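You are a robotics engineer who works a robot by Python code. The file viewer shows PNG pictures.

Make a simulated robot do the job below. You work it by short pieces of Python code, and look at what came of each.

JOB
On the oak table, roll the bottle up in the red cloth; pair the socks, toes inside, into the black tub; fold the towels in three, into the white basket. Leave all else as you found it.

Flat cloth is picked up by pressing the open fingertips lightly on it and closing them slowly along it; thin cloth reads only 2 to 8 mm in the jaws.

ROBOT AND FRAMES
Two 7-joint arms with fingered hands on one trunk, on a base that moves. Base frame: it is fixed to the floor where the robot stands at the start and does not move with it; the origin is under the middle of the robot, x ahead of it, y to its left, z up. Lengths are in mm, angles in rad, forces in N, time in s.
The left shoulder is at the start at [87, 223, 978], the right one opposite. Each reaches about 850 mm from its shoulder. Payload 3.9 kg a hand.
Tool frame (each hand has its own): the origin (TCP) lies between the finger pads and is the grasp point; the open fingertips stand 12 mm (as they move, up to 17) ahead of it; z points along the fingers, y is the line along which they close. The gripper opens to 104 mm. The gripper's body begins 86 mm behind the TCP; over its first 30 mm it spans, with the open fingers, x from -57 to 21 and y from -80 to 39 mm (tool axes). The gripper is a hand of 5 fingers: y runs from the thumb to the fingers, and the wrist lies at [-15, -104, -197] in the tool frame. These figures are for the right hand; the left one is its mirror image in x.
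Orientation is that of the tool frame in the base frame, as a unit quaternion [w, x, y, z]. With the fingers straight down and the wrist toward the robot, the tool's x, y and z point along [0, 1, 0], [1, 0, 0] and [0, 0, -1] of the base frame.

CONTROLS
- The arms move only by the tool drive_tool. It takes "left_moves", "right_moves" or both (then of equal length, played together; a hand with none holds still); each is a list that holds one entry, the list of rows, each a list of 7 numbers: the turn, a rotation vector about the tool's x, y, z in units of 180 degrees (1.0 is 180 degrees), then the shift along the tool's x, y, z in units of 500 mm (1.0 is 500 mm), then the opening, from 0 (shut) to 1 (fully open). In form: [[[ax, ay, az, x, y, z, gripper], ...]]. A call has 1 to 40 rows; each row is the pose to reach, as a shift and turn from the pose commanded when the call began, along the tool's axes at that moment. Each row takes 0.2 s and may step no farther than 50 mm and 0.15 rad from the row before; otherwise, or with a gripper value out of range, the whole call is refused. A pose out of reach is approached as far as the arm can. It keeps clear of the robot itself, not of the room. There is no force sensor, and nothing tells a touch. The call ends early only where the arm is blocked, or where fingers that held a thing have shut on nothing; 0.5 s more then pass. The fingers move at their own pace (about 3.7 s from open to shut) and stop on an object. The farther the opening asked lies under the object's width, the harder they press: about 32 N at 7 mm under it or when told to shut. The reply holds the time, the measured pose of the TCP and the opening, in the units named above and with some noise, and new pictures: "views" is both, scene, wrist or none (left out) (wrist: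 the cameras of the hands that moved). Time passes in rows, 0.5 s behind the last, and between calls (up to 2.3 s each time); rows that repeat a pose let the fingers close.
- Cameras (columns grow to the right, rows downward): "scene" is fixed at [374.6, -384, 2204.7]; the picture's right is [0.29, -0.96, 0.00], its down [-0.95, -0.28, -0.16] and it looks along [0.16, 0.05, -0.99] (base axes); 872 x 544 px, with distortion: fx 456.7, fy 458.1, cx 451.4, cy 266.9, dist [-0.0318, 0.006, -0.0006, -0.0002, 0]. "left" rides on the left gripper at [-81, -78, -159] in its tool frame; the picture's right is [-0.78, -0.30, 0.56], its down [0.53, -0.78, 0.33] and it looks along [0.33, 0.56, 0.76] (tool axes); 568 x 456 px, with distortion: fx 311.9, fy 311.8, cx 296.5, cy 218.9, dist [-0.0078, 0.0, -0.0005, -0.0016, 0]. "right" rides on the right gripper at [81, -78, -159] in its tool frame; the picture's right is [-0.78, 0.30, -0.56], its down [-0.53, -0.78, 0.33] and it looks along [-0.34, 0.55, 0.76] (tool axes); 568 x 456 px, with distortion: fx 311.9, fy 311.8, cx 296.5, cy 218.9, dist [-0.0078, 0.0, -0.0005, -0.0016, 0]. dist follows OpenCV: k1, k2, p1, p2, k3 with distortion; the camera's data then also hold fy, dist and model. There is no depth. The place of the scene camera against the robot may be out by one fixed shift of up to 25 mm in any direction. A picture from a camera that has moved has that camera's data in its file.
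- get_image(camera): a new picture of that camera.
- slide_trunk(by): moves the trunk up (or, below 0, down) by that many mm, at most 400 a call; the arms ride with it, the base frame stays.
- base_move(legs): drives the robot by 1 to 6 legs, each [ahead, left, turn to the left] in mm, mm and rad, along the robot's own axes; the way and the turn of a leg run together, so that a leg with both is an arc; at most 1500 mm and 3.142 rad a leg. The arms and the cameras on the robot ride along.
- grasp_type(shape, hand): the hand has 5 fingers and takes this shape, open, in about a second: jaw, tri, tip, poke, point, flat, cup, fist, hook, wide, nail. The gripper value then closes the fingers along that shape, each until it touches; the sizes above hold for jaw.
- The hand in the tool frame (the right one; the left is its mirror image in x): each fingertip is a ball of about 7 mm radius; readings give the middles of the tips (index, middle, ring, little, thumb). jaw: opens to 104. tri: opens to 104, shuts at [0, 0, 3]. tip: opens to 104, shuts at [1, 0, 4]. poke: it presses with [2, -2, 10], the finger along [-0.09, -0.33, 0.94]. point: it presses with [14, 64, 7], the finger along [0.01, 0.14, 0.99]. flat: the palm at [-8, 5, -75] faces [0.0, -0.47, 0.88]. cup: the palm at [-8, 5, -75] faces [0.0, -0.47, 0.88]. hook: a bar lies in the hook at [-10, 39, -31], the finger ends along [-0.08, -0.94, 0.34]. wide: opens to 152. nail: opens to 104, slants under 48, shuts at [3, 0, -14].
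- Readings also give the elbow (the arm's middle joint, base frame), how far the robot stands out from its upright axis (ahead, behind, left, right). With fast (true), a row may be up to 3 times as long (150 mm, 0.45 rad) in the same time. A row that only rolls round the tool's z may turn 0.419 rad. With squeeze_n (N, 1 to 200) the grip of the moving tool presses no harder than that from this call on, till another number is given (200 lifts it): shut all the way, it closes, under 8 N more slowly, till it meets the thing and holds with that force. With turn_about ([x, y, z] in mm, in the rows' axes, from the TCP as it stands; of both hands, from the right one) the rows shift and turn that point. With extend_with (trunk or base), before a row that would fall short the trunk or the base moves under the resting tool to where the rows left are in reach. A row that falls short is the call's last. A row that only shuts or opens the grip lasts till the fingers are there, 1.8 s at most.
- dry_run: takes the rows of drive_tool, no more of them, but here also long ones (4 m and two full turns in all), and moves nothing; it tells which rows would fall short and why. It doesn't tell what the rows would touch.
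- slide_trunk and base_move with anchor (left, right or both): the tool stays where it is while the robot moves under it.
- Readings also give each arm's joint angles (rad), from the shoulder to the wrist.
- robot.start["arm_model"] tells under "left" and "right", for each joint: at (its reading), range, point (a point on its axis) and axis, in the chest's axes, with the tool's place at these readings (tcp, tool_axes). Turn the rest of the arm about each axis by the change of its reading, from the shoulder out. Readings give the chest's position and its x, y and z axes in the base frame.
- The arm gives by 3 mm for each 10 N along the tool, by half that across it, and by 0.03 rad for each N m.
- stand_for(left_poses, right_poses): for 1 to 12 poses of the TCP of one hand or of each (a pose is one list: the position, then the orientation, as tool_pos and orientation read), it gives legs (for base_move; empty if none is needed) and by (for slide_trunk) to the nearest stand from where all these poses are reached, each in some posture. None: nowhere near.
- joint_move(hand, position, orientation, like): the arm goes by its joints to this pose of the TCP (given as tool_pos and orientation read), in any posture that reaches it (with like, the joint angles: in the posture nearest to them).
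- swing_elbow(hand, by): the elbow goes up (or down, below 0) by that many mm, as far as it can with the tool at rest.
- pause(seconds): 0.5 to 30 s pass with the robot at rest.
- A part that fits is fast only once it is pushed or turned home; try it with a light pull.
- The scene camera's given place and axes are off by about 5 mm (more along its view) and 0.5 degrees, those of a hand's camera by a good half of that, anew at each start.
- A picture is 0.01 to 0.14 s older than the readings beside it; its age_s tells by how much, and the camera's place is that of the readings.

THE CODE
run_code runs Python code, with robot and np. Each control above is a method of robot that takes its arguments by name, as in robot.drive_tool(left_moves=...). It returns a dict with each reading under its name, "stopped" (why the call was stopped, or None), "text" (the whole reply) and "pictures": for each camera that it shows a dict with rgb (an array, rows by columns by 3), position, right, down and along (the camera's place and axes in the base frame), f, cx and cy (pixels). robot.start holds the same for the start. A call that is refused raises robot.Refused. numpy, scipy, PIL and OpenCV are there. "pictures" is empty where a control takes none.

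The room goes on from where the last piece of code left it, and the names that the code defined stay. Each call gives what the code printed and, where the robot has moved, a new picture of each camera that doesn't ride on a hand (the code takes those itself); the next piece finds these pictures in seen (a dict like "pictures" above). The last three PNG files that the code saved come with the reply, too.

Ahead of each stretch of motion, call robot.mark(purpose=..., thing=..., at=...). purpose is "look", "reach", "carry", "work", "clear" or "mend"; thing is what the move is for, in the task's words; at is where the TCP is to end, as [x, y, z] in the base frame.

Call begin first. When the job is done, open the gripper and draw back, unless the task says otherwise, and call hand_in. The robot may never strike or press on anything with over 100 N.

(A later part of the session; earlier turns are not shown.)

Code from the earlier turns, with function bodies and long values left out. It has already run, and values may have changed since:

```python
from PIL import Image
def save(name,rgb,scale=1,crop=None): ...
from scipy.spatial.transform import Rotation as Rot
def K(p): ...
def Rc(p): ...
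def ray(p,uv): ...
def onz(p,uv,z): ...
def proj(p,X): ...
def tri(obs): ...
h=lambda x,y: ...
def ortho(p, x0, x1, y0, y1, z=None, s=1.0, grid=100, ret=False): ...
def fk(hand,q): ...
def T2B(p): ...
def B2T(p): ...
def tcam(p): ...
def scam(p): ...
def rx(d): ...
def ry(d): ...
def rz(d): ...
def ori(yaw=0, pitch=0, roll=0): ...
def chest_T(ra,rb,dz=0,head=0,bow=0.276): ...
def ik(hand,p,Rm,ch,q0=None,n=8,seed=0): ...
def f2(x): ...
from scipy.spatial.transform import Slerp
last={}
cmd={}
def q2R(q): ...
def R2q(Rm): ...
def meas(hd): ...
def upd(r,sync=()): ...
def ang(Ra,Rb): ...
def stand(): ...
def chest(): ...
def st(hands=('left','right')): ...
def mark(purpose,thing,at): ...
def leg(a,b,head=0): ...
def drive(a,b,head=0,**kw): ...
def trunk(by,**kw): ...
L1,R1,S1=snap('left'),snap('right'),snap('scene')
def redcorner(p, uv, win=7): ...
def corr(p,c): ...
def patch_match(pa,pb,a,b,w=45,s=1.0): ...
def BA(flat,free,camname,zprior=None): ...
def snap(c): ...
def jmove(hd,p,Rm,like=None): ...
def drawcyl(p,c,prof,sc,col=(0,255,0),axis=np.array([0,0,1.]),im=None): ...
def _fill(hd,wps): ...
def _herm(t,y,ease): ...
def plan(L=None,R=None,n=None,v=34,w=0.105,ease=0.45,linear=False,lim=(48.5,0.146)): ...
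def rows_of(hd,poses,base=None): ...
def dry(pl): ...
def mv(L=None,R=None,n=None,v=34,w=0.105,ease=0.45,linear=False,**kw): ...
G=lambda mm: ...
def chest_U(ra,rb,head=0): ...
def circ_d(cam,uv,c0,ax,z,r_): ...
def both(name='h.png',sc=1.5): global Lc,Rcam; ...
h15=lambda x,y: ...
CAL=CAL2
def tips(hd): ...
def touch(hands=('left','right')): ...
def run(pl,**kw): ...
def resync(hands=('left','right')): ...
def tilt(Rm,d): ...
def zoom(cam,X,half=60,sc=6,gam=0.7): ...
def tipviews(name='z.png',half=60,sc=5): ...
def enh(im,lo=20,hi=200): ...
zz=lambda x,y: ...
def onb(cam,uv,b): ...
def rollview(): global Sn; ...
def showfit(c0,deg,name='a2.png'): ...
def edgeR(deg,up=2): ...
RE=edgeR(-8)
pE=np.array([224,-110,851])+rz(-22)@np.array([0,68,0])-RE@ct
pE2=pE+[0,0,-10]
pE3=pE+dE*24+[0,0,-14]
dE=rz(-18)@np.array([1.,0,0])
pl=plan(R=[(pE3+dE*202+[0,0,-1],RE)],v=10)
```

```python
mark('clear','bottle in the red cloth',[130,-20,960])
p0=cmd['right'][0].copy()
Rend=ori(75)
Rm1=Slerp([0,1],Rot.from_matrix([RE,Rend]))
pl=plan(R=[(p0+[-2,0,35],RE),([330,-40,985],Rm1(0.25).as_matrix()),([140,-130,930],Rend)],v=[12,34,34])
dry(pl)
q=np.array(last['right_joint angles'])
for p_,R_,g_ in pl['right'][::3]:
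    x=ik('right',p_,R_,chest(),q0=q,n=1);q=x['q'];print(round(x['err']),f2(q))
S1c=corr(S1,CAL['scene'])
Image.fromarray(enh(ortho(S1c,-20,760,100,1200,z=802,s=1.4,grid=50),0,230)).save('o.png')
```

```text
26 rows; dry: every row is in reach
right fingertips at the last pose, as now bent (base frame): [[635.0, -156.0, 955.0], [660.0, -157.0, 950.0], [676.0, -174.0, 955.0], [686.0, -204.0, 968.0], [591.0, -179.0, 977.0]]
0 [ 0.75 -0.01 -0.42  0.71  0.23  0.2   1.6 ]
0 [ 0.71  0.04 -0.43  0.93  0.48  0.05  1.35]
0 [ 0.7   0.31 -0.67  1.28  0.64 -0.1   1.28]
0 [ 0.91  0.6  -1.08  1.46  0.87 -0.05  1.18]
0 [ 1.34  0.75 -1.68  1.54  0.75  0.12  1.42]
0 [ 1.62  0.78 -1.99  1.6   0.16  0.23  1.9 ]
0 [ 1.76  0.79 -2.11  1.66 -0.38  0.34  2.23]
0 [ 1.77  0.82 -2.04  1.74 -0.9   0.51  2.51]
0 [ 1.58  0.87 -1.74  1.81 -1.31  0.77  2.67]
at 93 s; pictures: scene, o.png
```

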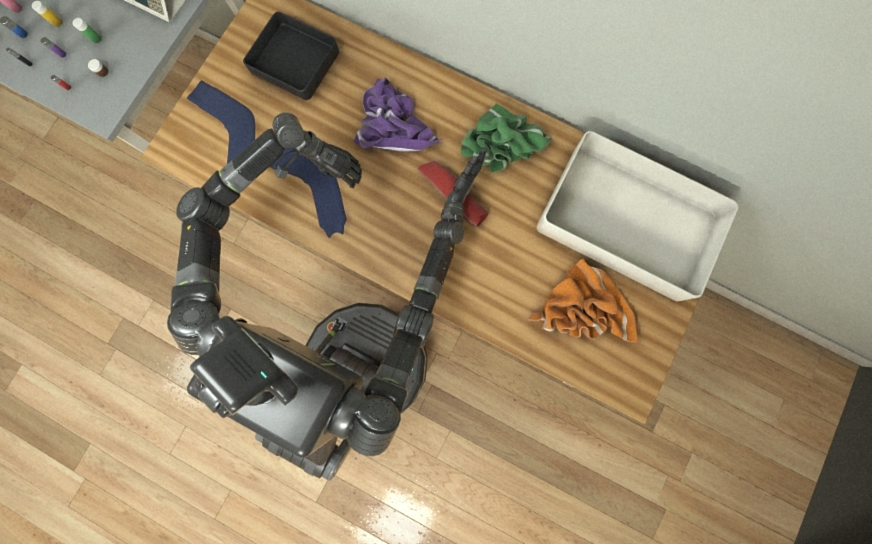

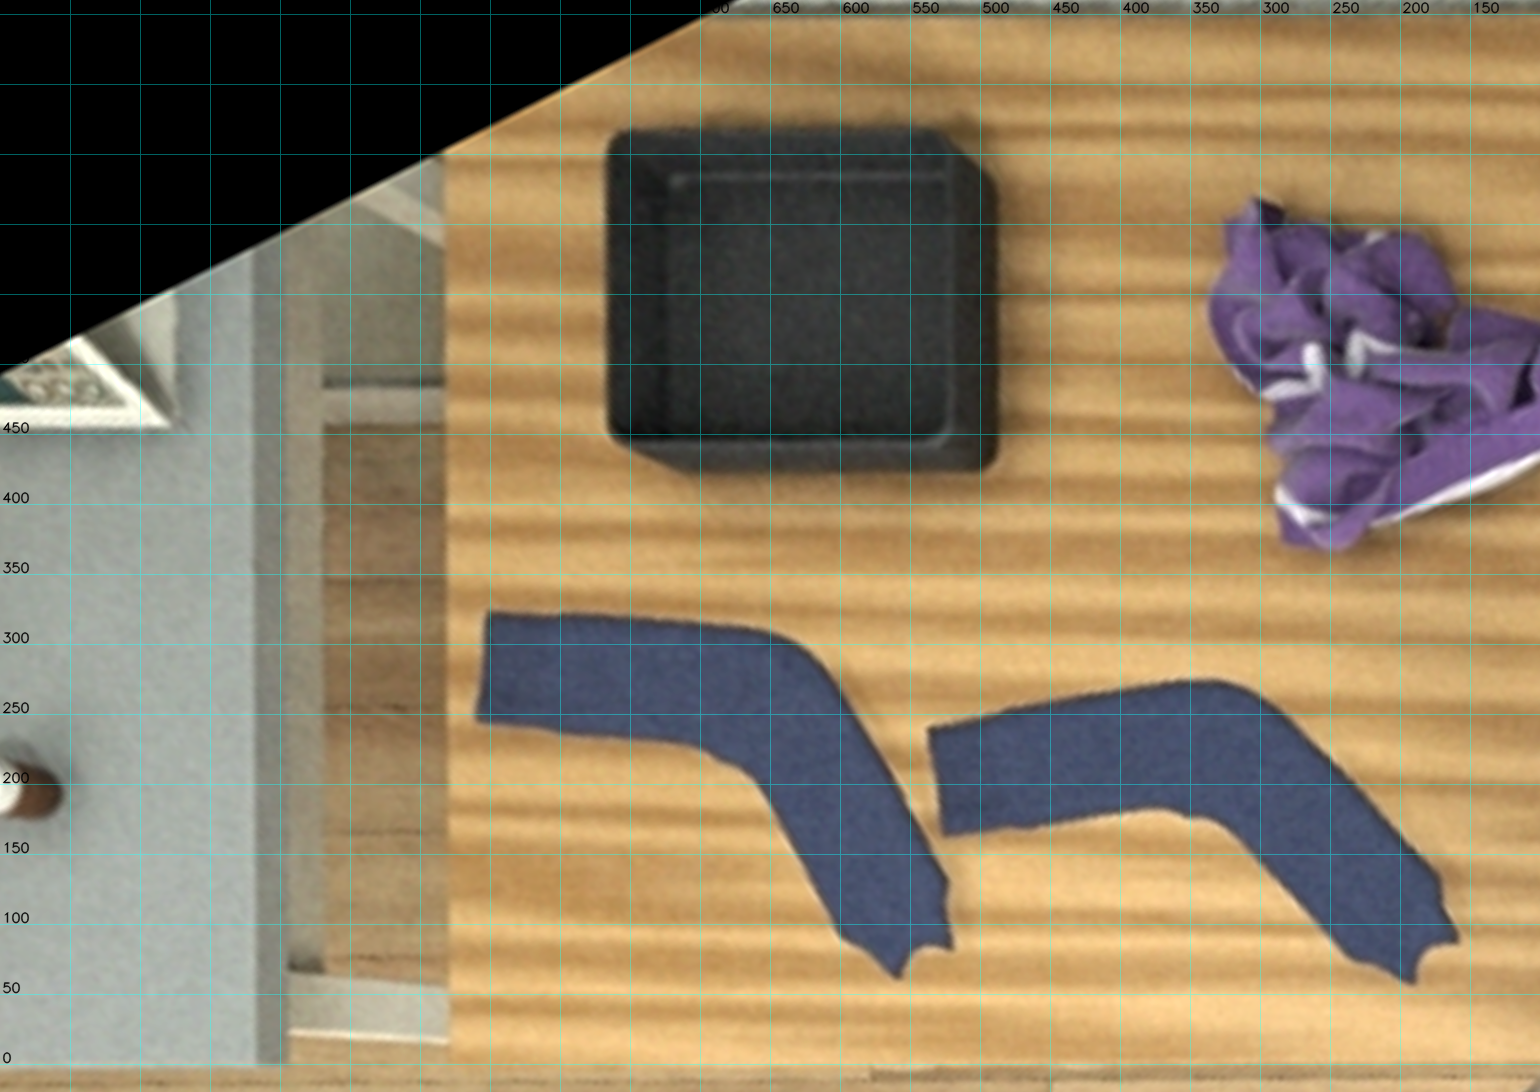

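```python
PA=np.array([(239,537),(164,526),(88,158),(57,190),(132,172),(76,237)],float)
PB=np.array([(323,852),(246,860),(83,519),(61,558),(131,524),(89,600)],float)
def procr(A,B):
    a,b=A.mean(0),B.mean(0);U,_,Vt=np.linalg.svd((B-b).T@(A-a));M=U@np.diag([1,np.linalg.det(U@Vt)])@Vt;return M,b-M@a
M,t=procr(PA,PB);dAB=np.degrees(np.arctan2(M[1,0],M[0,0]));print(dAB,(PA@M.T+t-PB))
AB=lambda p:M@np.array(p)[:2]+t
BA_=lambda p:M.T@(np.array(p)[:2]-t)
legB=np.array([-0.082,-0.997]);footB=np.array([-0.859,-0.512])
cB=np.array([284.5,856])+28*legB;tB=np.array([72,538.5])-42*footB
cA,tA=BA_(cB),BA_(tB);print(cA,tA,cB,tB)
yawLB=-4.7;yawRB=120.8
for ra,rb in [(-280,500),(-250,540),(-280,580)]:
    ch=chest_U(ra,rb);print(ra,rb)
    for nm,hd,p,Rm in [('toeA','right',[*tA,812],ori(yawRB-dAB)),('toeB','right',[*tB,812],ori(yawRB)),('toeF','right',[255,700,830],ori(yawRB+20)),('toeF2','right',[255,700,830],ori(yawRB)),
       ('cufA','left',[*cA,812],ori(yawLB-dAB)),('cufB','left',[*cB,812],ori(yawLB)),('cufF','left',[205,630,840],ori(-30)),('grabR','right',[230,660,812],ori(-33)),('grabL','left',[230,660,812],ori(-33)),('tubL','left',[545,615,850],ori(-20,15))]:
      r=ik(hd,p,Rm,ch,q0=[0.9,0.6,-1.1,1.7,1.0,-1.2,0.0],n=1);print('  ',nm,round(r['err']),round(r['mg'],2),f2(r['q']),r['elbow'])
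```

```text
-13.964264073527293 [[-1.5 -0.3]
 [ 0.1 -0.9]
 [ 0.6  1.3]
 [ 0.2  0.8]
 [-1.4 -0.7]
 [ 2.  -0.1]]
[206.5 504.6] [102.2 202.5] [282.2 828.1] [108.1 560. ]
-280 500
   toeA 0 0.45 [ 1.05  0.95 -1.31  1.44  1.9  -1.56 -1.95] [ -82.1   20.4 1085. ]
   toeB 0 0.63 [ 1.04  0.23 -1.31  1.38  1.59 -1.26 -1.13] [  15.5  220.1 1020.2]
   toeF 143 0.0 [ 1.31 -0.4  -1.26  0.08  1.71 -1.54 -1.93] [  22.4  421.  1108.7]
   toeF2 129 0.0 [ 1.29 -0.4  -1.16  0.03  1.65 -1.36 -1.7 ] [  22.   420.4 1106.1]
   cufA 0 0.44 [ 0.91  0.25 -1.28  1.64  0.27 -1.57  1.38] [ -8.5 784.4 987.5]
   cufB 0 1.03 [ 0.77  0.88 -0.88  1.48  0.82 -0.92  0.45] [-101.3  963.6 1033.6]
   cufF 0 0.67 [ 0.85  0.74 -1.07  1.85  0.76 -1.07  0.48] [ -69.3  929.8 1021.2]
   grabR 62 0.0 [ 1.13 -0.4  -1.47  0.67  0.43 -1.55  1.77] [   2.   421.7 1056.7]
   grabL 0 0.82 [ 0.8   0.74 -1.01  1.69  0.86 -0.96  0.24] [ -77.1  929.6 1012.4]
   tubL 195 0.0 [ 1.25 -0.12 -1.14  0.03  1.85 -0.5  -0.85] [  45.6  663.7 1085.4]
-250 540
   toeA 0 0.45 [ 0.99  1.07 -1.28  1.51  1.9  -1.56 -2.01] [ -86.    36.5 1094.1]
   toeB 0 0.77 [ 1.    0.38 -1.31  1.58  1.57 -1.24 -1.07] [  28.7  212.3 1016. ]
   toeF 93 0.2 [ 1.23 -0.2  -1.25  0.53  1.67 -1.54 -1.73] [  66.9  399.7 1078.7]
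   toeF2 46 0.0 [ 1.28 -0.4  -1.13  0.1   1.63 -1.39 -1.7 ] [  51.7  460.1 1104.6]
   cufA 0 0.36 [ 0.89  0.16 -1.32  1.65  0.23 -1.65  1.44] [ 21.  793.4 979.7]
   cufB 0 0.86 [ 0.74  0.89 -0.92  1.65  0.7  -0.98  0.63] [ -80.  1007.  1030.3]
   cufF 0 0.57 [ 0.85  0.69 -1.14  1.94  0.65 -1.14  0.63] [ -31.4  955.6 1013.5]
   grabR 0 0.15 [ 1.08 -0.25 -1.47  1.07  0.4  -1.72  1.85] [  40.2  417.  1033.5]
   grabL 0 0.71 [ 0.78  0.7  -1.06  1.8   0.73 -1.02  0.41] [ -45.6  960.5 1003.8]
   tubL 171 0.0 [ 1.28 -0.19 -1.21  0.03  1.82 -0.45 -0.76] [  72.9  680.8 1093.3]
-280 580
   toeA 0 0.37 [ 1.06  1.03 -1.32  1.29  1.92 -1.64 -2.16] [ -98.7   85.2 1097.2]
   toeB 0 0.72 [ 1.01  0.44 -1.28  1.51  1.64 -1.29 -1.2 ] [  -4.   233.5 1024.4]
   toeF 78 0.22 [ 1.24 -0.18 -1.23  0.53  1.66 -1.58 -1.79] [  39.6  432.8 1081.1]
   toeF2 30 0.03 [ 1.3  -0.37 -1.15  0.09  1.67 -1.43 -1.77] [  26.5  492.1 1107.6]
   cufA 0 0.43 [ 0.99  0.03 -1.37  1.43  0.29 -1.57  1.46] [   9.5  791.5 1001.9]
   cufB 0 0.96 [ 0.82  0.76 -0.96  1.55  0.66 -1.03  0.65] [ -76.1 1014.5 1019.5]
   cufF 0 0.72 [ 0.92  0.54 -1.17  1.79  0.65 -1.15  0.63] [ -31.   955.6 1011.1]
   grabR 0 0.25 [ 1.07 -0.15 -1.41  1.11  0.37 -1.69  1.78] [  17.9  425.  1029.6]
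   grabL 0 0.85 [ 0.85  0.56 -1.09  1.66  0.72 -1.04  0.41] [-44.6 961.2 999.2]
   tubL 212 0.0 [ 1.22 -0.22 -1.32  0.03  1.83 -0.45 -0.63] [  34.   712.  1074.9]
at 93 s; pictures: none, as the robot has not moved
```

```python
ch=chest_U(-245,610)
for nm,hd,p,Rm in [('toeA','right',[*tA,812],ori(yawRB-dAB)),('toeB','right',[*tB,812],ori(yawRB)),('toeF2','right',[255,700,830],ori(yawRB)),
       ('cufA','left',[*cA,812],ori(yawLB-dAB)),('cufB','left',[*cB,812],ori(yawLB)),('cufF','left',[205,630,840],ori(-30))]:
      r=ik(hd,p,Rm,ch,q0=[0.9,0.6,-1.1,1.7,1.0,-1.2,0.0],n=1);print('  ',nm,round(r['err']),round(r['mg'],2),f2(r['q']),r['elbow'])
mark('clear','bottle in the red cloth',[380,-40,960])
p0=cmd['right'][0].copy()
pl=plan(R=[(p0+[-3,0,30],RE),([385,-40,962],RE)],v=[12,25]);dry(pl);run(pl);st(['right'])
r=upd(robot.grasp_type(shape='jaw',hand='right'));cmd['right'][2]=1.0
# hover pose for the toe, as it will stand after the base has moved
a0,b0,h0=stand();dS=np.array([-245-a0,610-b0,0])
hovR=np.array([*tA,900])-dS;print(hovR)
x=ik('right',hovR,ori(yawRB-dAB),chest(),q0=[1.0,1.0,-1.3,1.4,1.9,-1.6,-2.1],n=1);print(x)
qa=np.array(last['right_joint angles']);qb=x['q'];ch=chest()
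for t_ in np.linspace(0,1,9):
    tp,tR,pts,_=fk('right',qa+(qb-qa)*t_);print(round(t_,2),ch[1]@tp+ch[0],f2((ch[1]@tR)[:,2]))
rollview()
```

```text
toeA 0 0.37 [ 0.98  1.14 -1.27  1.37  1.91 -1.63 -2.2 ] [ -97.9   95.1 1104.9]
   toeB 0 0.75 [ 0.97  0.57 -1.28  1.69  1.63 -1.26 -1.16] [   8.4  224.9 1023.8]
   toeF2 0 0.27 [ 1.21 -0.13 -1.2   0.57  1.66 -1.41 -1.54] [  74.7  447.6 1071.8]
   cufA 0 0.36 [ 0.96 -0.04 -1.41  1.46  0.27 -1.64  1.53] [ 38.5 798.9 996.1]
   cufB 0 0.8 [ 0.78  0.78 -1.    1.71  0.58 -1.1   0.79] [ -50.7 1049.  1015.1]
   cufF 0 0.63 [ 0.91  0.51 -1.23  1.89  0.57 -1.23  0.76] [   7.1  973.9 1005.4]
6 rows; dry: every row is in reach
right fingertips at the last pose, as now bent (base frame): [[909.0, -291.0, 978.0], [921.0, -295.0, 955.0], [912.0, -292.0, 933.0], [888.0, -285.0, 910.0], [864.0, -277.0, 1005.0]]
right p [384.7 -40.6 963.4] dp [-0.3 -0.6  1.4] dR 0.006 w 0.0 q [ 0.58  0.08 -0.43  1.24 -0.45 -0.14  2.28] elb [ -98.1 -250.3  919. ]
t 95.6 stand [-301.01  -14.87    0.01] chest [-323.5  -11.3 1189.4] trunk [-304.0, 88.0]
[  46.2 -422.4  900. ]
{'q': array([ 1.3,  1.2, -1.4,  1.5,  2. , -1.7, -2.1]), 'err': np.float64(3.3567946350645094e-13), 'mg': np.float64(0.2630394770606579), 'elbow': array([-163.8, -536.2, 1150.2])}
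0.0 [383.2 -40.2 965.5] [0.59 0.81 0.02]
0.12 [398.  -79.5 939.2] [ 0.6   0.71 -0.37]
0.25 [ 393.4 -128.6  902. ] [ 0.5   0.48 -0.72]
0.38 [ 365.6 -189.2  865.9] [ 0.31  0.17 -0.93]
0.5 [ 317.  -257.1  842.2] [ 0.12 -0.14 -0.98]
0.62 [ 254.6 -323.2  836.2] [ 0.01 -0.37 -0.93]
0.75 [ 185.8 -377.4  846. ] [-0.01 -0.45 -0.89]
0.88 [ 115.4 -411.7  867.2] [ 0.01 -0.33 -0.94]
1.0 [  46.2 -422.4  900. ] [ 0. -0. -1.]
at 97 s; pictures: scene, h.png, z.png, o.png
```

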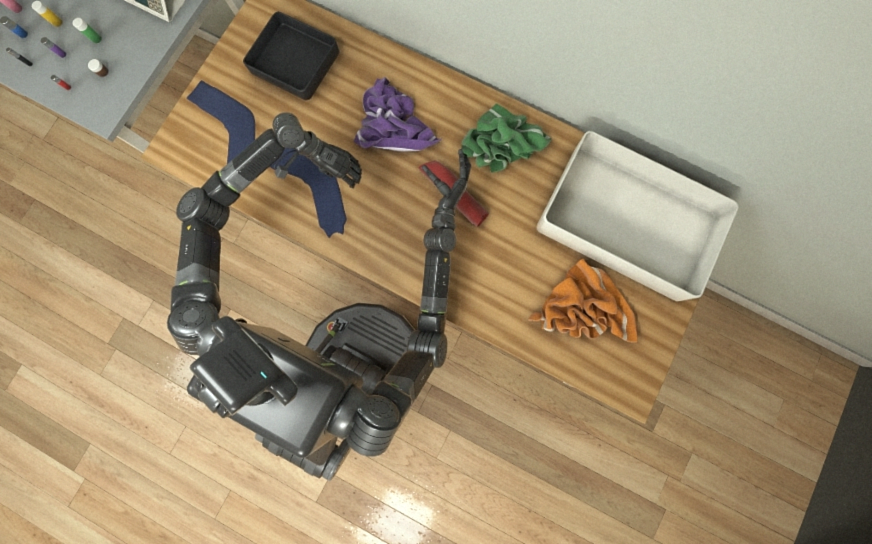

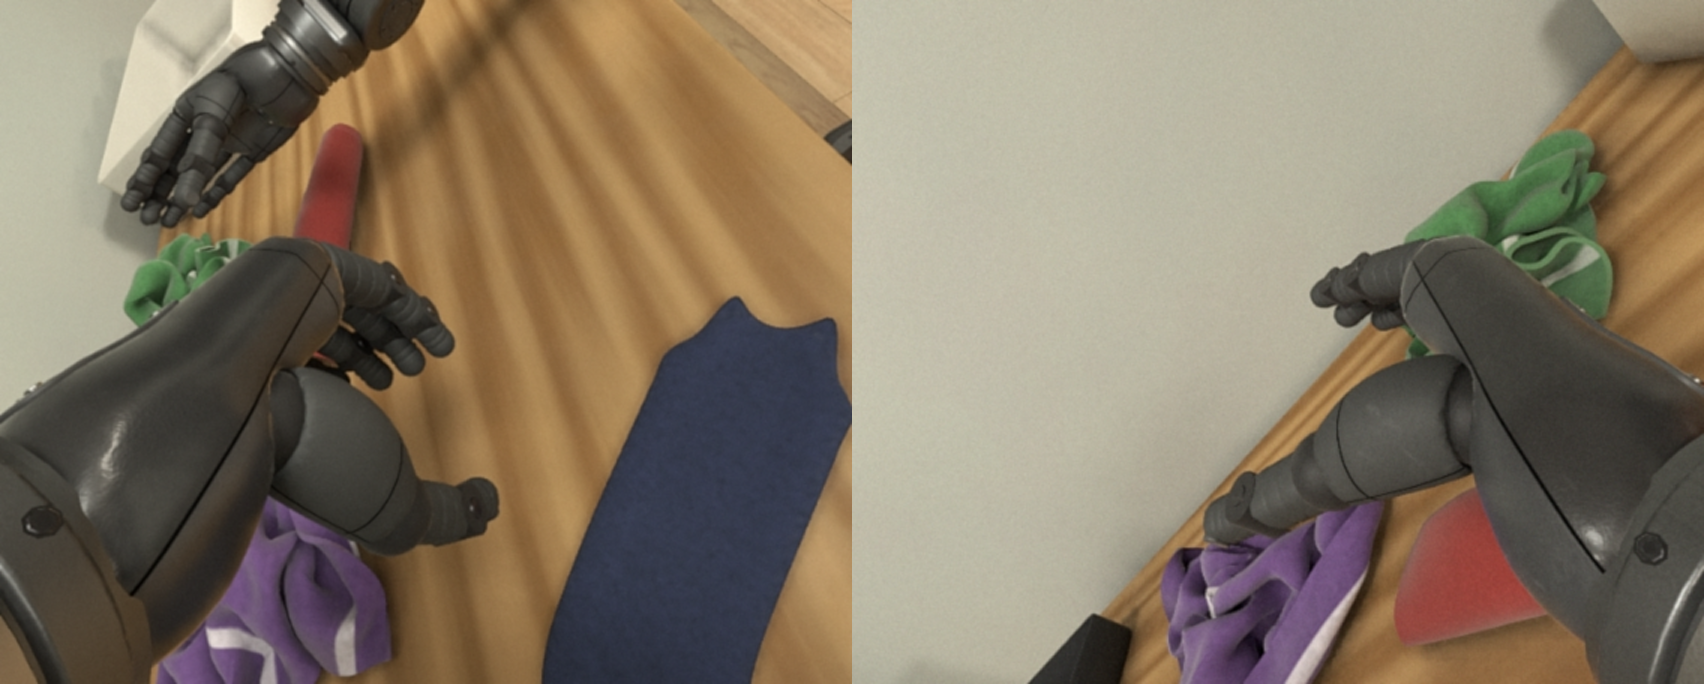

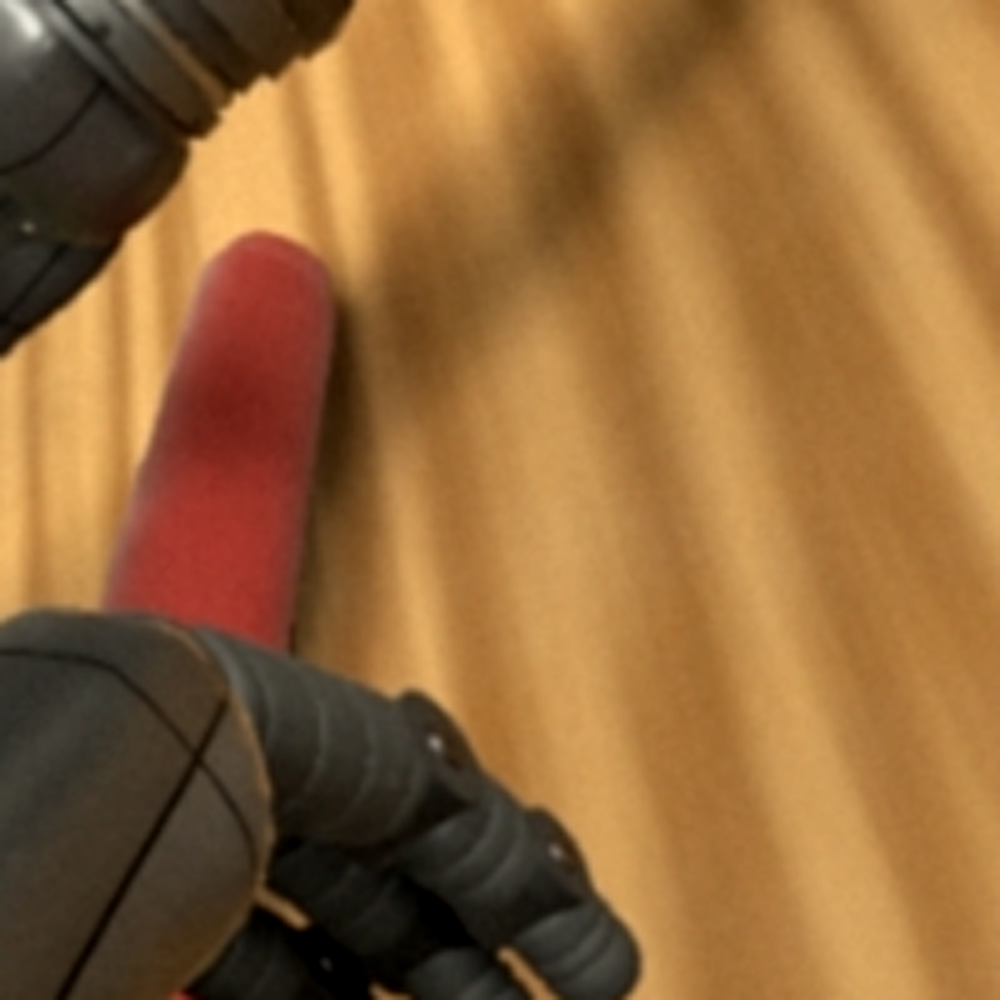

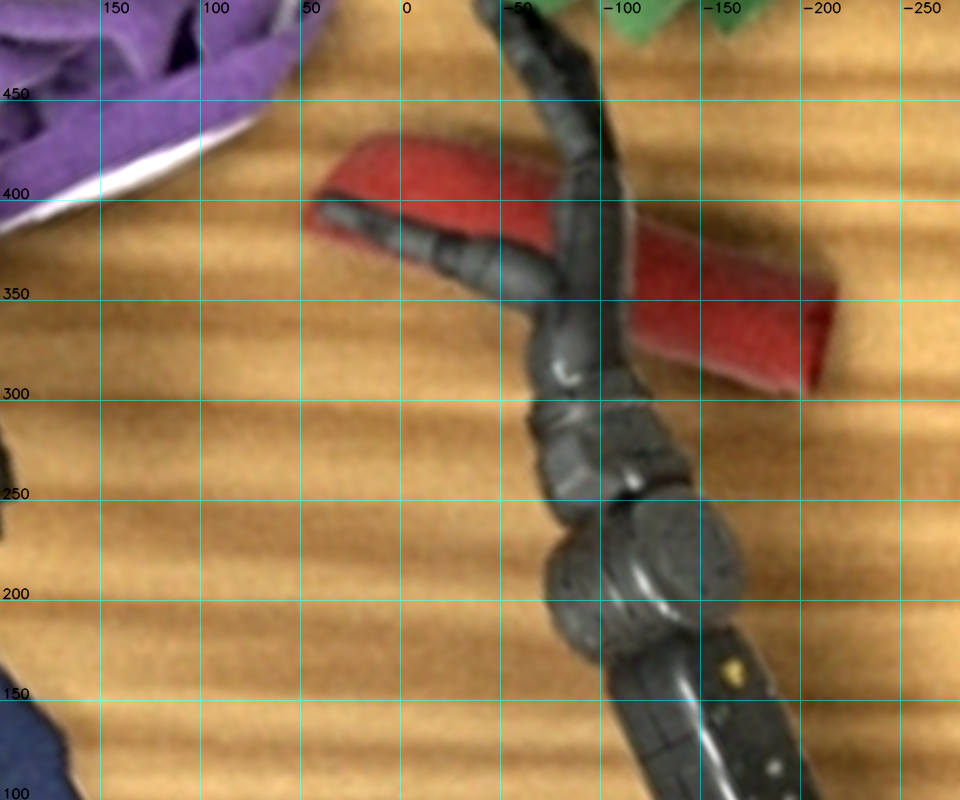

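```python
mark('reach','socks',[*tA,812])
pl=plan(R=[([320,-110,985],ori(12,25,15)),([190,-290,960],ori(65,8)),(hovR,ori(yawRB-dAB),G(56))],v=38,w=0.125)
q=np.array(last['right_joint angles']);mx=-9
for p_,R_,g_ in pl['right']:
    x=ik('right',p_,R_,chest(),q0=q,n=1);q=x['q'];mx=max(mx,q[5])
print('max q6',mx,f2(q));r=dry(pl)
if 'every row' in r['text'] and mx<0:
    run(pl);st(['right'])
    if not last['stopped']:
        drive(-245,610);st()
        both();Sn=snap('scene')
```

```text
max q6 -0.1491449731167844 [ 1.26  1.24 -1.41  1.47  2.03 -1.74 -2.12]
30 rows; dry: every row is in reach
right fingertips at the last pose, as now bent (base frame): [[420.0, -472.0, 896.0], [433.0, -461.0, 895.0], [446.0, -449.0, 900.0], [462.0, -442.0, 920.0], [486.0, -567.0, 896.0]]
right p [  46.5 -422.7  899.4] dp [ 0.3 -0.3 -0.6] dR 0.000 w 55.3 q [ 1.62  1.24 -1.89  1.49  2.15 -1.63 -2.17] elb [-156.5 -537.3 1185. ]
t 104.0 stand [-301.01  -14.87    0.01] chest [-324.   -13.3 1189.3] trunk [-304.0, 88.0]
left p [279.3 813.6 930.5] dp [0. 0. 0.] dR 0.000 w 54.1 q [ 1.09  0.71 -0.9   1.34  1.68 -1.44 -1.02] elb [  11.  1037.8 1075. ]
right p [ 96.6 196.5 898.9] dp [0. 0. 0.] dR 0.000 w 55.3 q [ 1.62  1.24 -1.89  1.49  2.15 -1.63 -2.17] elb [-108.3   86.7 1185. ]
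t 107.8 stand [-244.79  613.1    -0.02] chest [-264.6  613.6 1189.3] trunk [-304.0, 88.0]
at 108 s; pictures: scene, h.png
```

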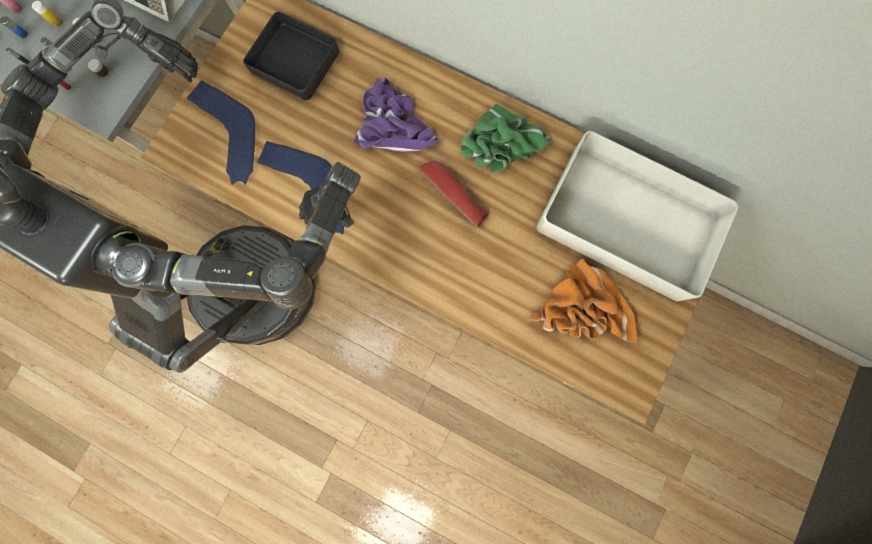

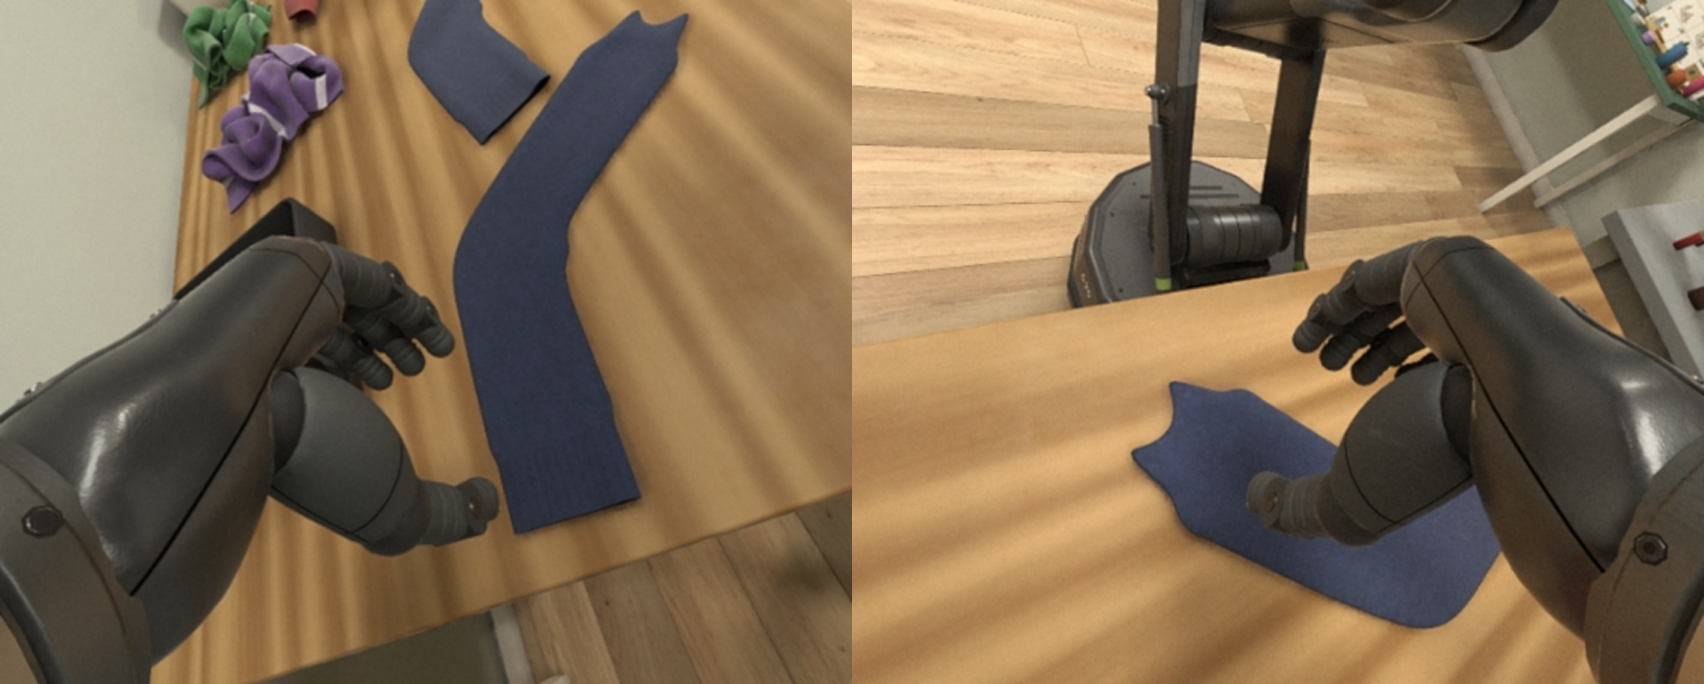

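```python
zs=804
for nm,cam,uv in [('Bc far',Lc,(515,533)),('Bc near',Lc,(641,497)),('Bt far',Lc,(637,10)),('Bt near',Lc,(688,13)),('Ac far',Lc,(484,145)),('Ac near',Lc,(551,78)),('At far',Rcam,(1131-852,454)),('At near',Rcam,(1171-852,382))]:
    print(nm,onz(cam,h15(*uv),zs))
Image.fromarray(np.hstack([enh(ortho(Lc,20,380,450,900,z=zs,s=2,grid=50),0,220),enh(ortho(Rcam,20,380,100,450,z=zs,s=2,grid=50),0,220)])).save('o.png')
Image.fromarray(enh(ortho(Sn,200,760,-330,380,z=820,s=2,grid=50),0,220)).save('o2.png')
```

```text
Bc far [326.  844.8 804. ]
Bc near [246.5 850.5 804. ]
Bt far [ 84.3 515.6 804. ]
Bt near [ 63.2 555.  804. ]
Ac far [240.8 534.3 804. ]
Ac near [164.3 517.2 804. ]
At far [ 88.9 156.6 804. ]
At near [ 58.4 190.1 804. ]
at 108 s; pictures: o.png, o2.png
```

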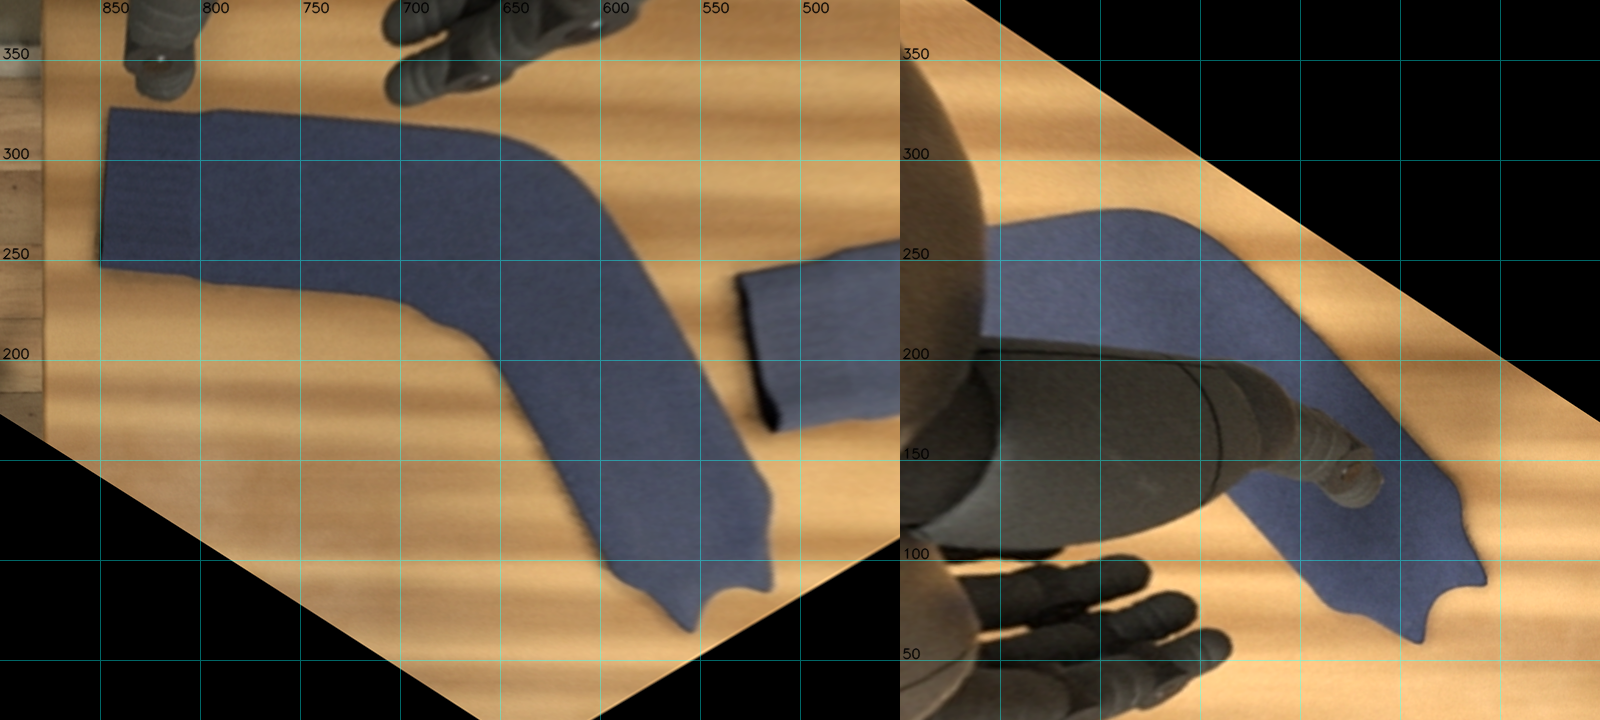

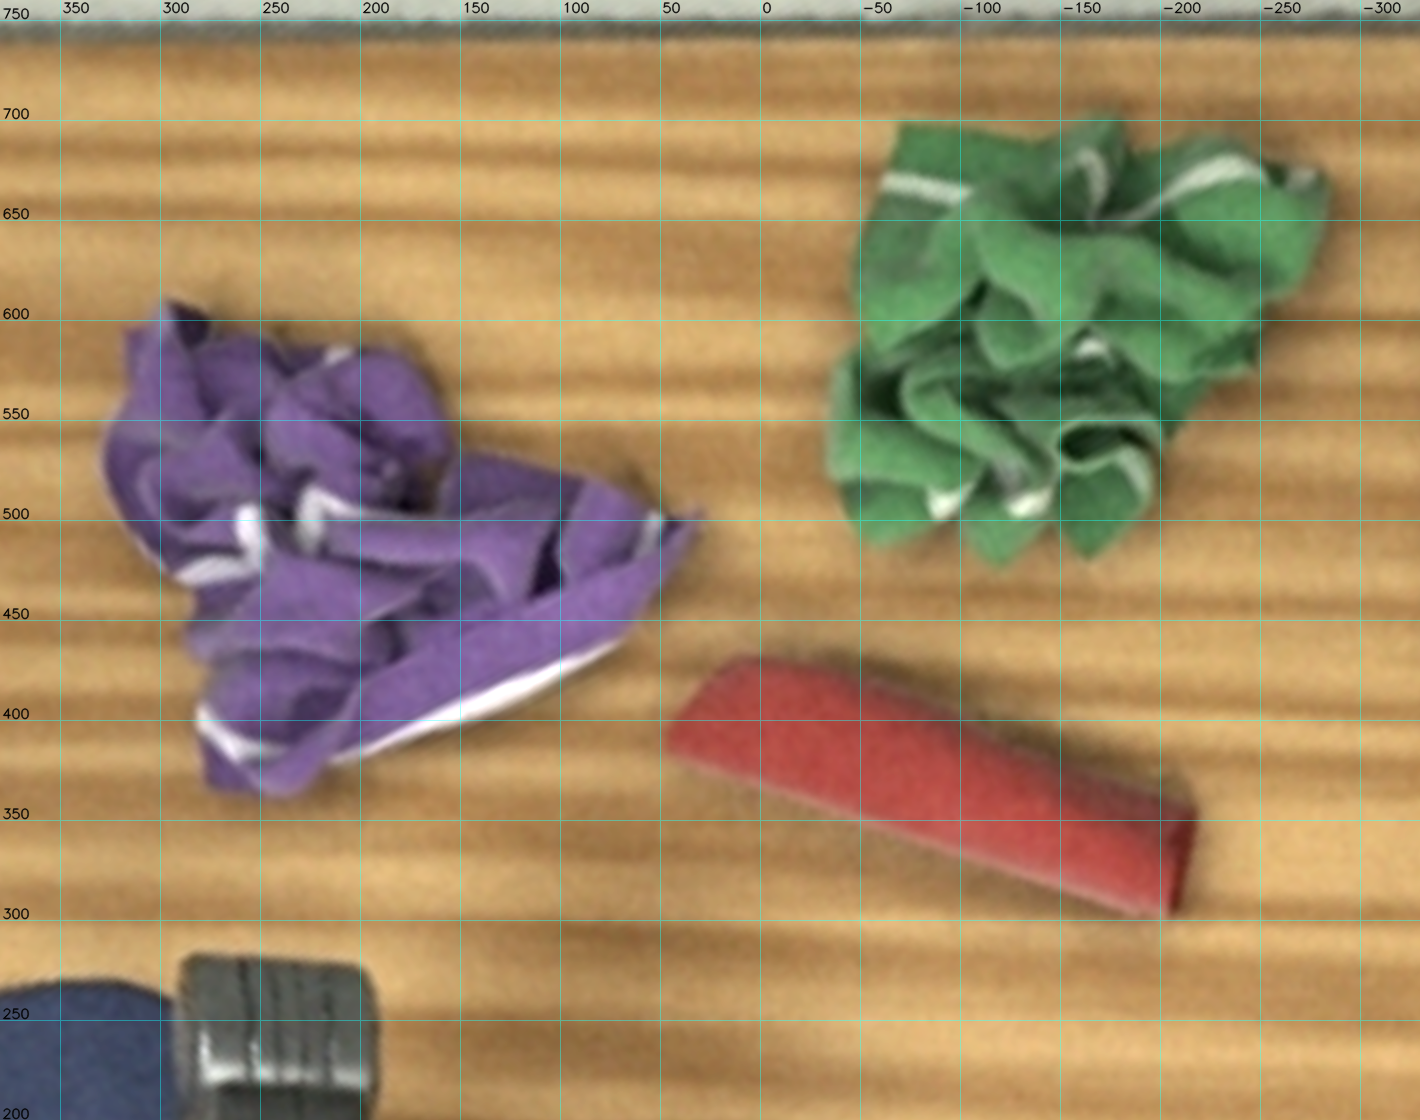

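```python
cA=np.array([207.5,500.4]);cB=np.array([283.7,820]);tA=np.array([103.4,203]);tB=np.array([109.9,557.5]);dAB=-14
TT=-1.8
RLa,RRa=tilt(ori(yawLB-dAB),TT),tilt(ori(yawRB-dAB),TT)
pl=plan(L=[([235,620,925],ori(-30),G(54)),([*cA,850],RLa,G(54)),([*cA,813],RLa,G(54))],
        R=[([100,200,890],),([*tA,850],RRa,G(54)),([*tA,813],RRa,G(54))],v=[36,30,9])
dry(pl);run(pl);t0={hd:tips(hd) for hd in ('left','right')};touch();st()
both();tipviews(half=100,sc=3)
```

```text
21 rows; dry: every row is in reach
left fingertips at the last pose, as now bent (base frame): [[823.0, 354.0, 810.0], [824.0, 371.0, 810.0], [825.0, 388.0, 814.0], [827.0, 403.0, 826.0], [755.0, 362.0, 809.0]]
right fingertips at the last pose, as now bent (base frame): [[606.0, 113.0, 810.0], [620.0, 122.0, 810.0], [634.0, 131.0, 814.0], [646.0, 142.0, 826.0], [651.0, 57.0, 809.0]]
left cmd z 813.0 dp [-0.   1.4  0.6] drot [ 0.003 -0.005 -0.   ] w 54.1 dtips z [0. 0. 0. 0. 0.] y [0. 0. 0. 0. 0.]
right cmd z 813.0 dp [0.1 0.4 0.6] drot [0.001 0.003 0.001] w 54.4 dtips z [0. 0. 0. 0. 0.] y [0. 0. 0. 0. 0.]
left p [207.5 501.8 813.6] dp [-0.   1.4  0.6] dR 0.006 w 54.1 q [ 1.   -0.04 -1.47  1.46  0.29 -1.64  1.59] elb [  47.9  801.5 1007. ]
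right p [103.5 203.4 813.6] dp [0.1 0.4 0.6] dR 0.004 w 54.4 q [ 1.43  1.11 -1.91  1.32  2.17 -1.5  -2.31] elb [ -73.2  105.6 1154. ]
t 113.3 stand [-244.83  613.3    -0.02] chest [-265.   613.1 1189.3] trunk [-304.0, 88.0]
at 113 s; pictures: scene, h.png, z.png
```

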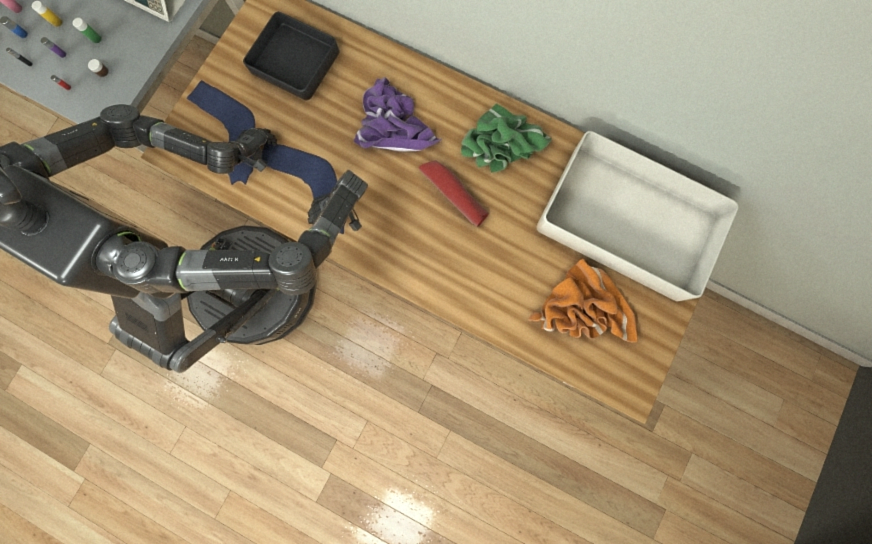

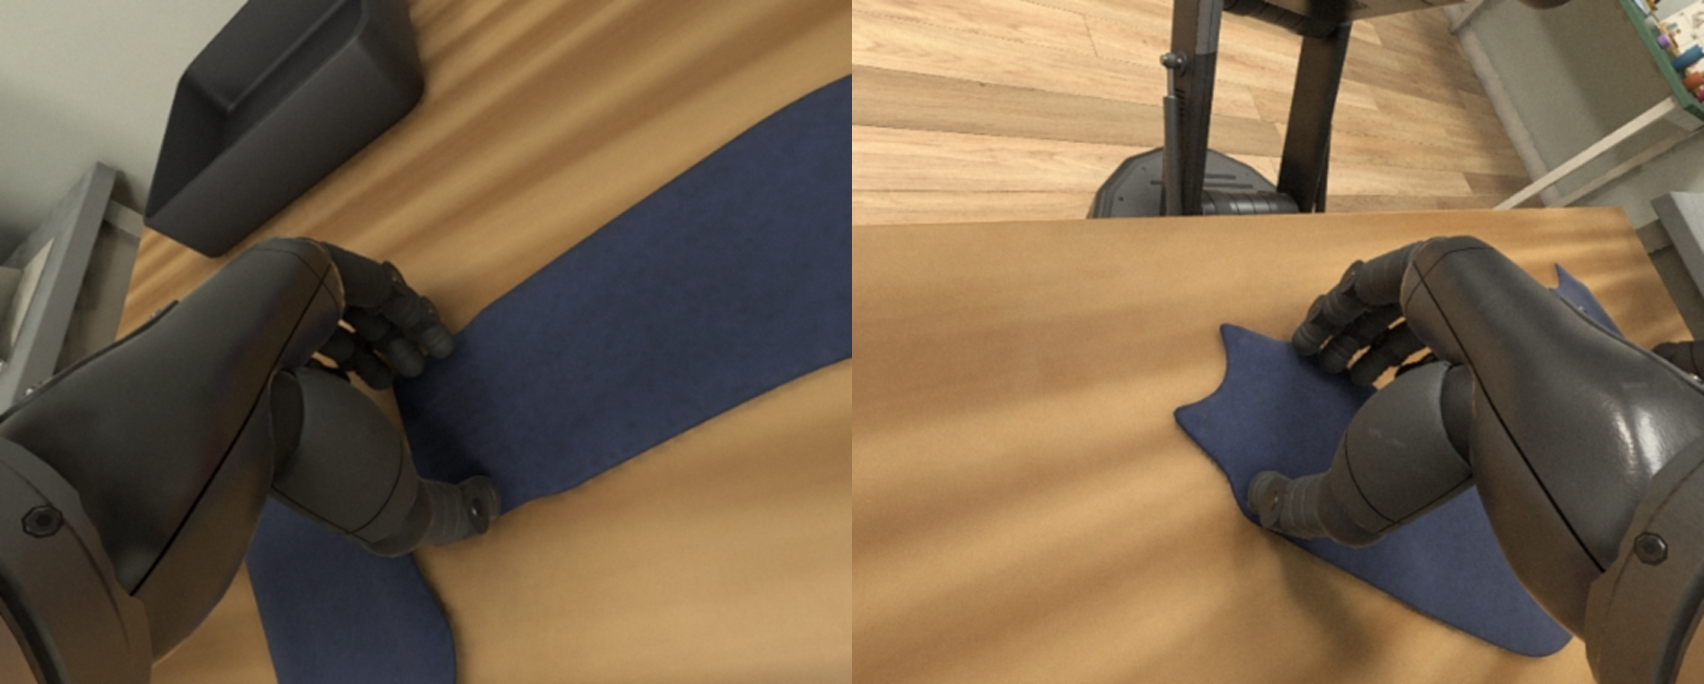

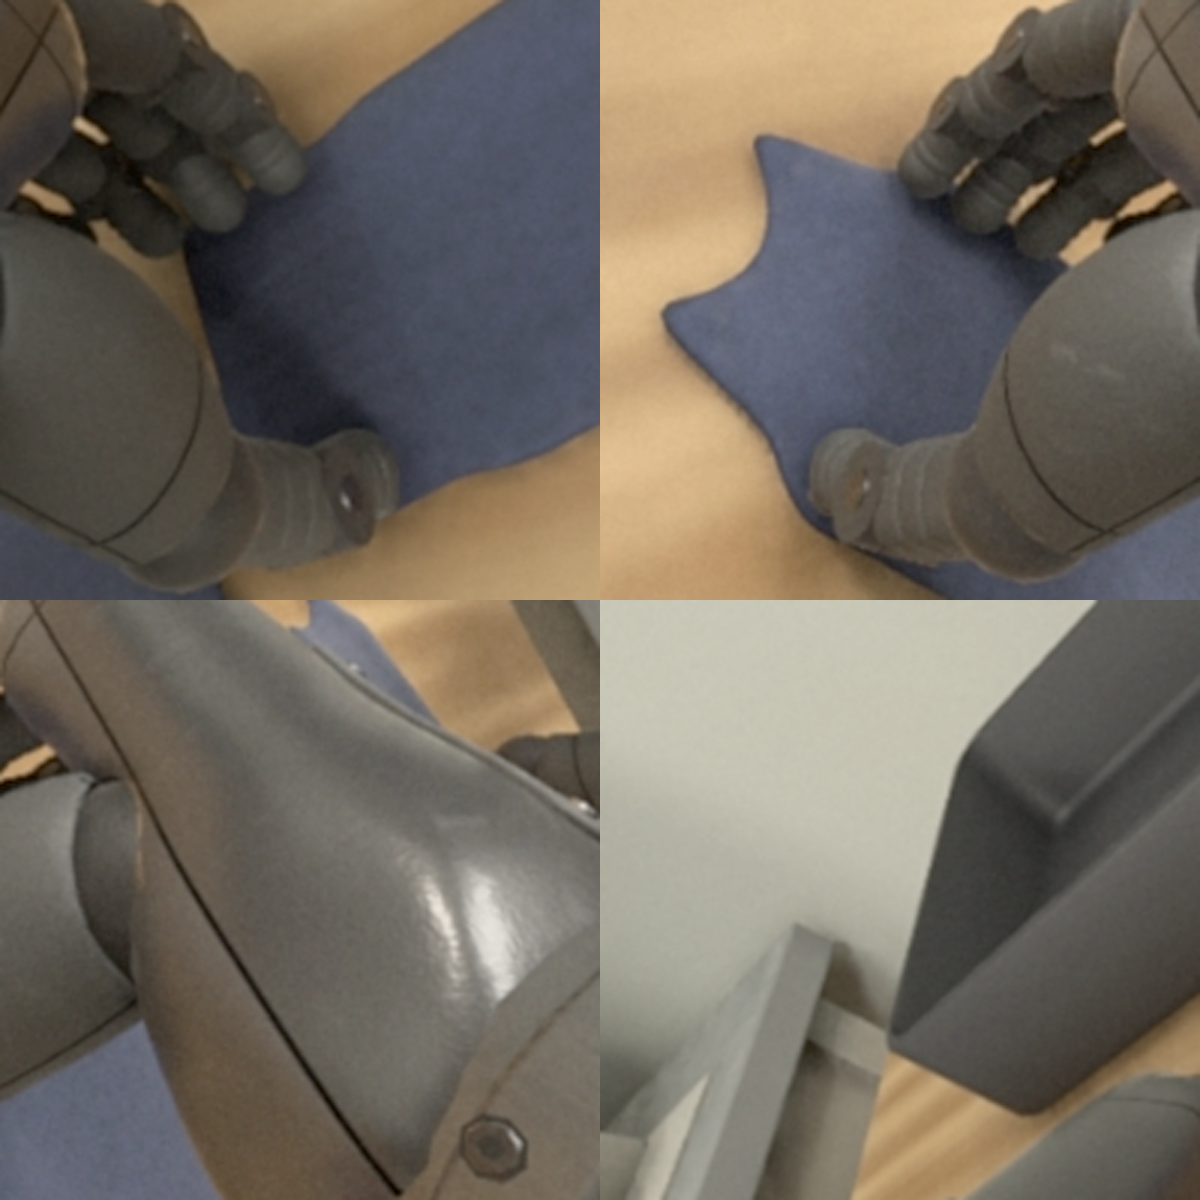

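```python
mv(L=[([*cA,810.5],None,G(54)),(None,None,G(4)),(None,None,0)],R=[([*tA,810.5],None,G(54)),(None,None,G(4)),(None,None,0)],n=[1,13,1],linear=True);touch()
both();tipviews(half=100,sc=3)
```

```text
left cmd z 810.5 dp [-0.1  0.5  2.3] drot [-0.004 -0.007  0.002] w 5.8 dtips z [-0.1 -2.5  1.  -0.5 -5.4] y [-20.9 -26.2 -29.7 -29.8  34.1]
right cmd z 810.5 dp [-0.2  0.2  1.6] drot [-0.001  0.003  0.003] w 6.1 dtips z [-0.3 -2.8  0.3  0.1 -3.1] y [-21.7 -26.  -27.7 -29.7  35.1]
at 121 s; pictures: scene, h.png, z.png
```

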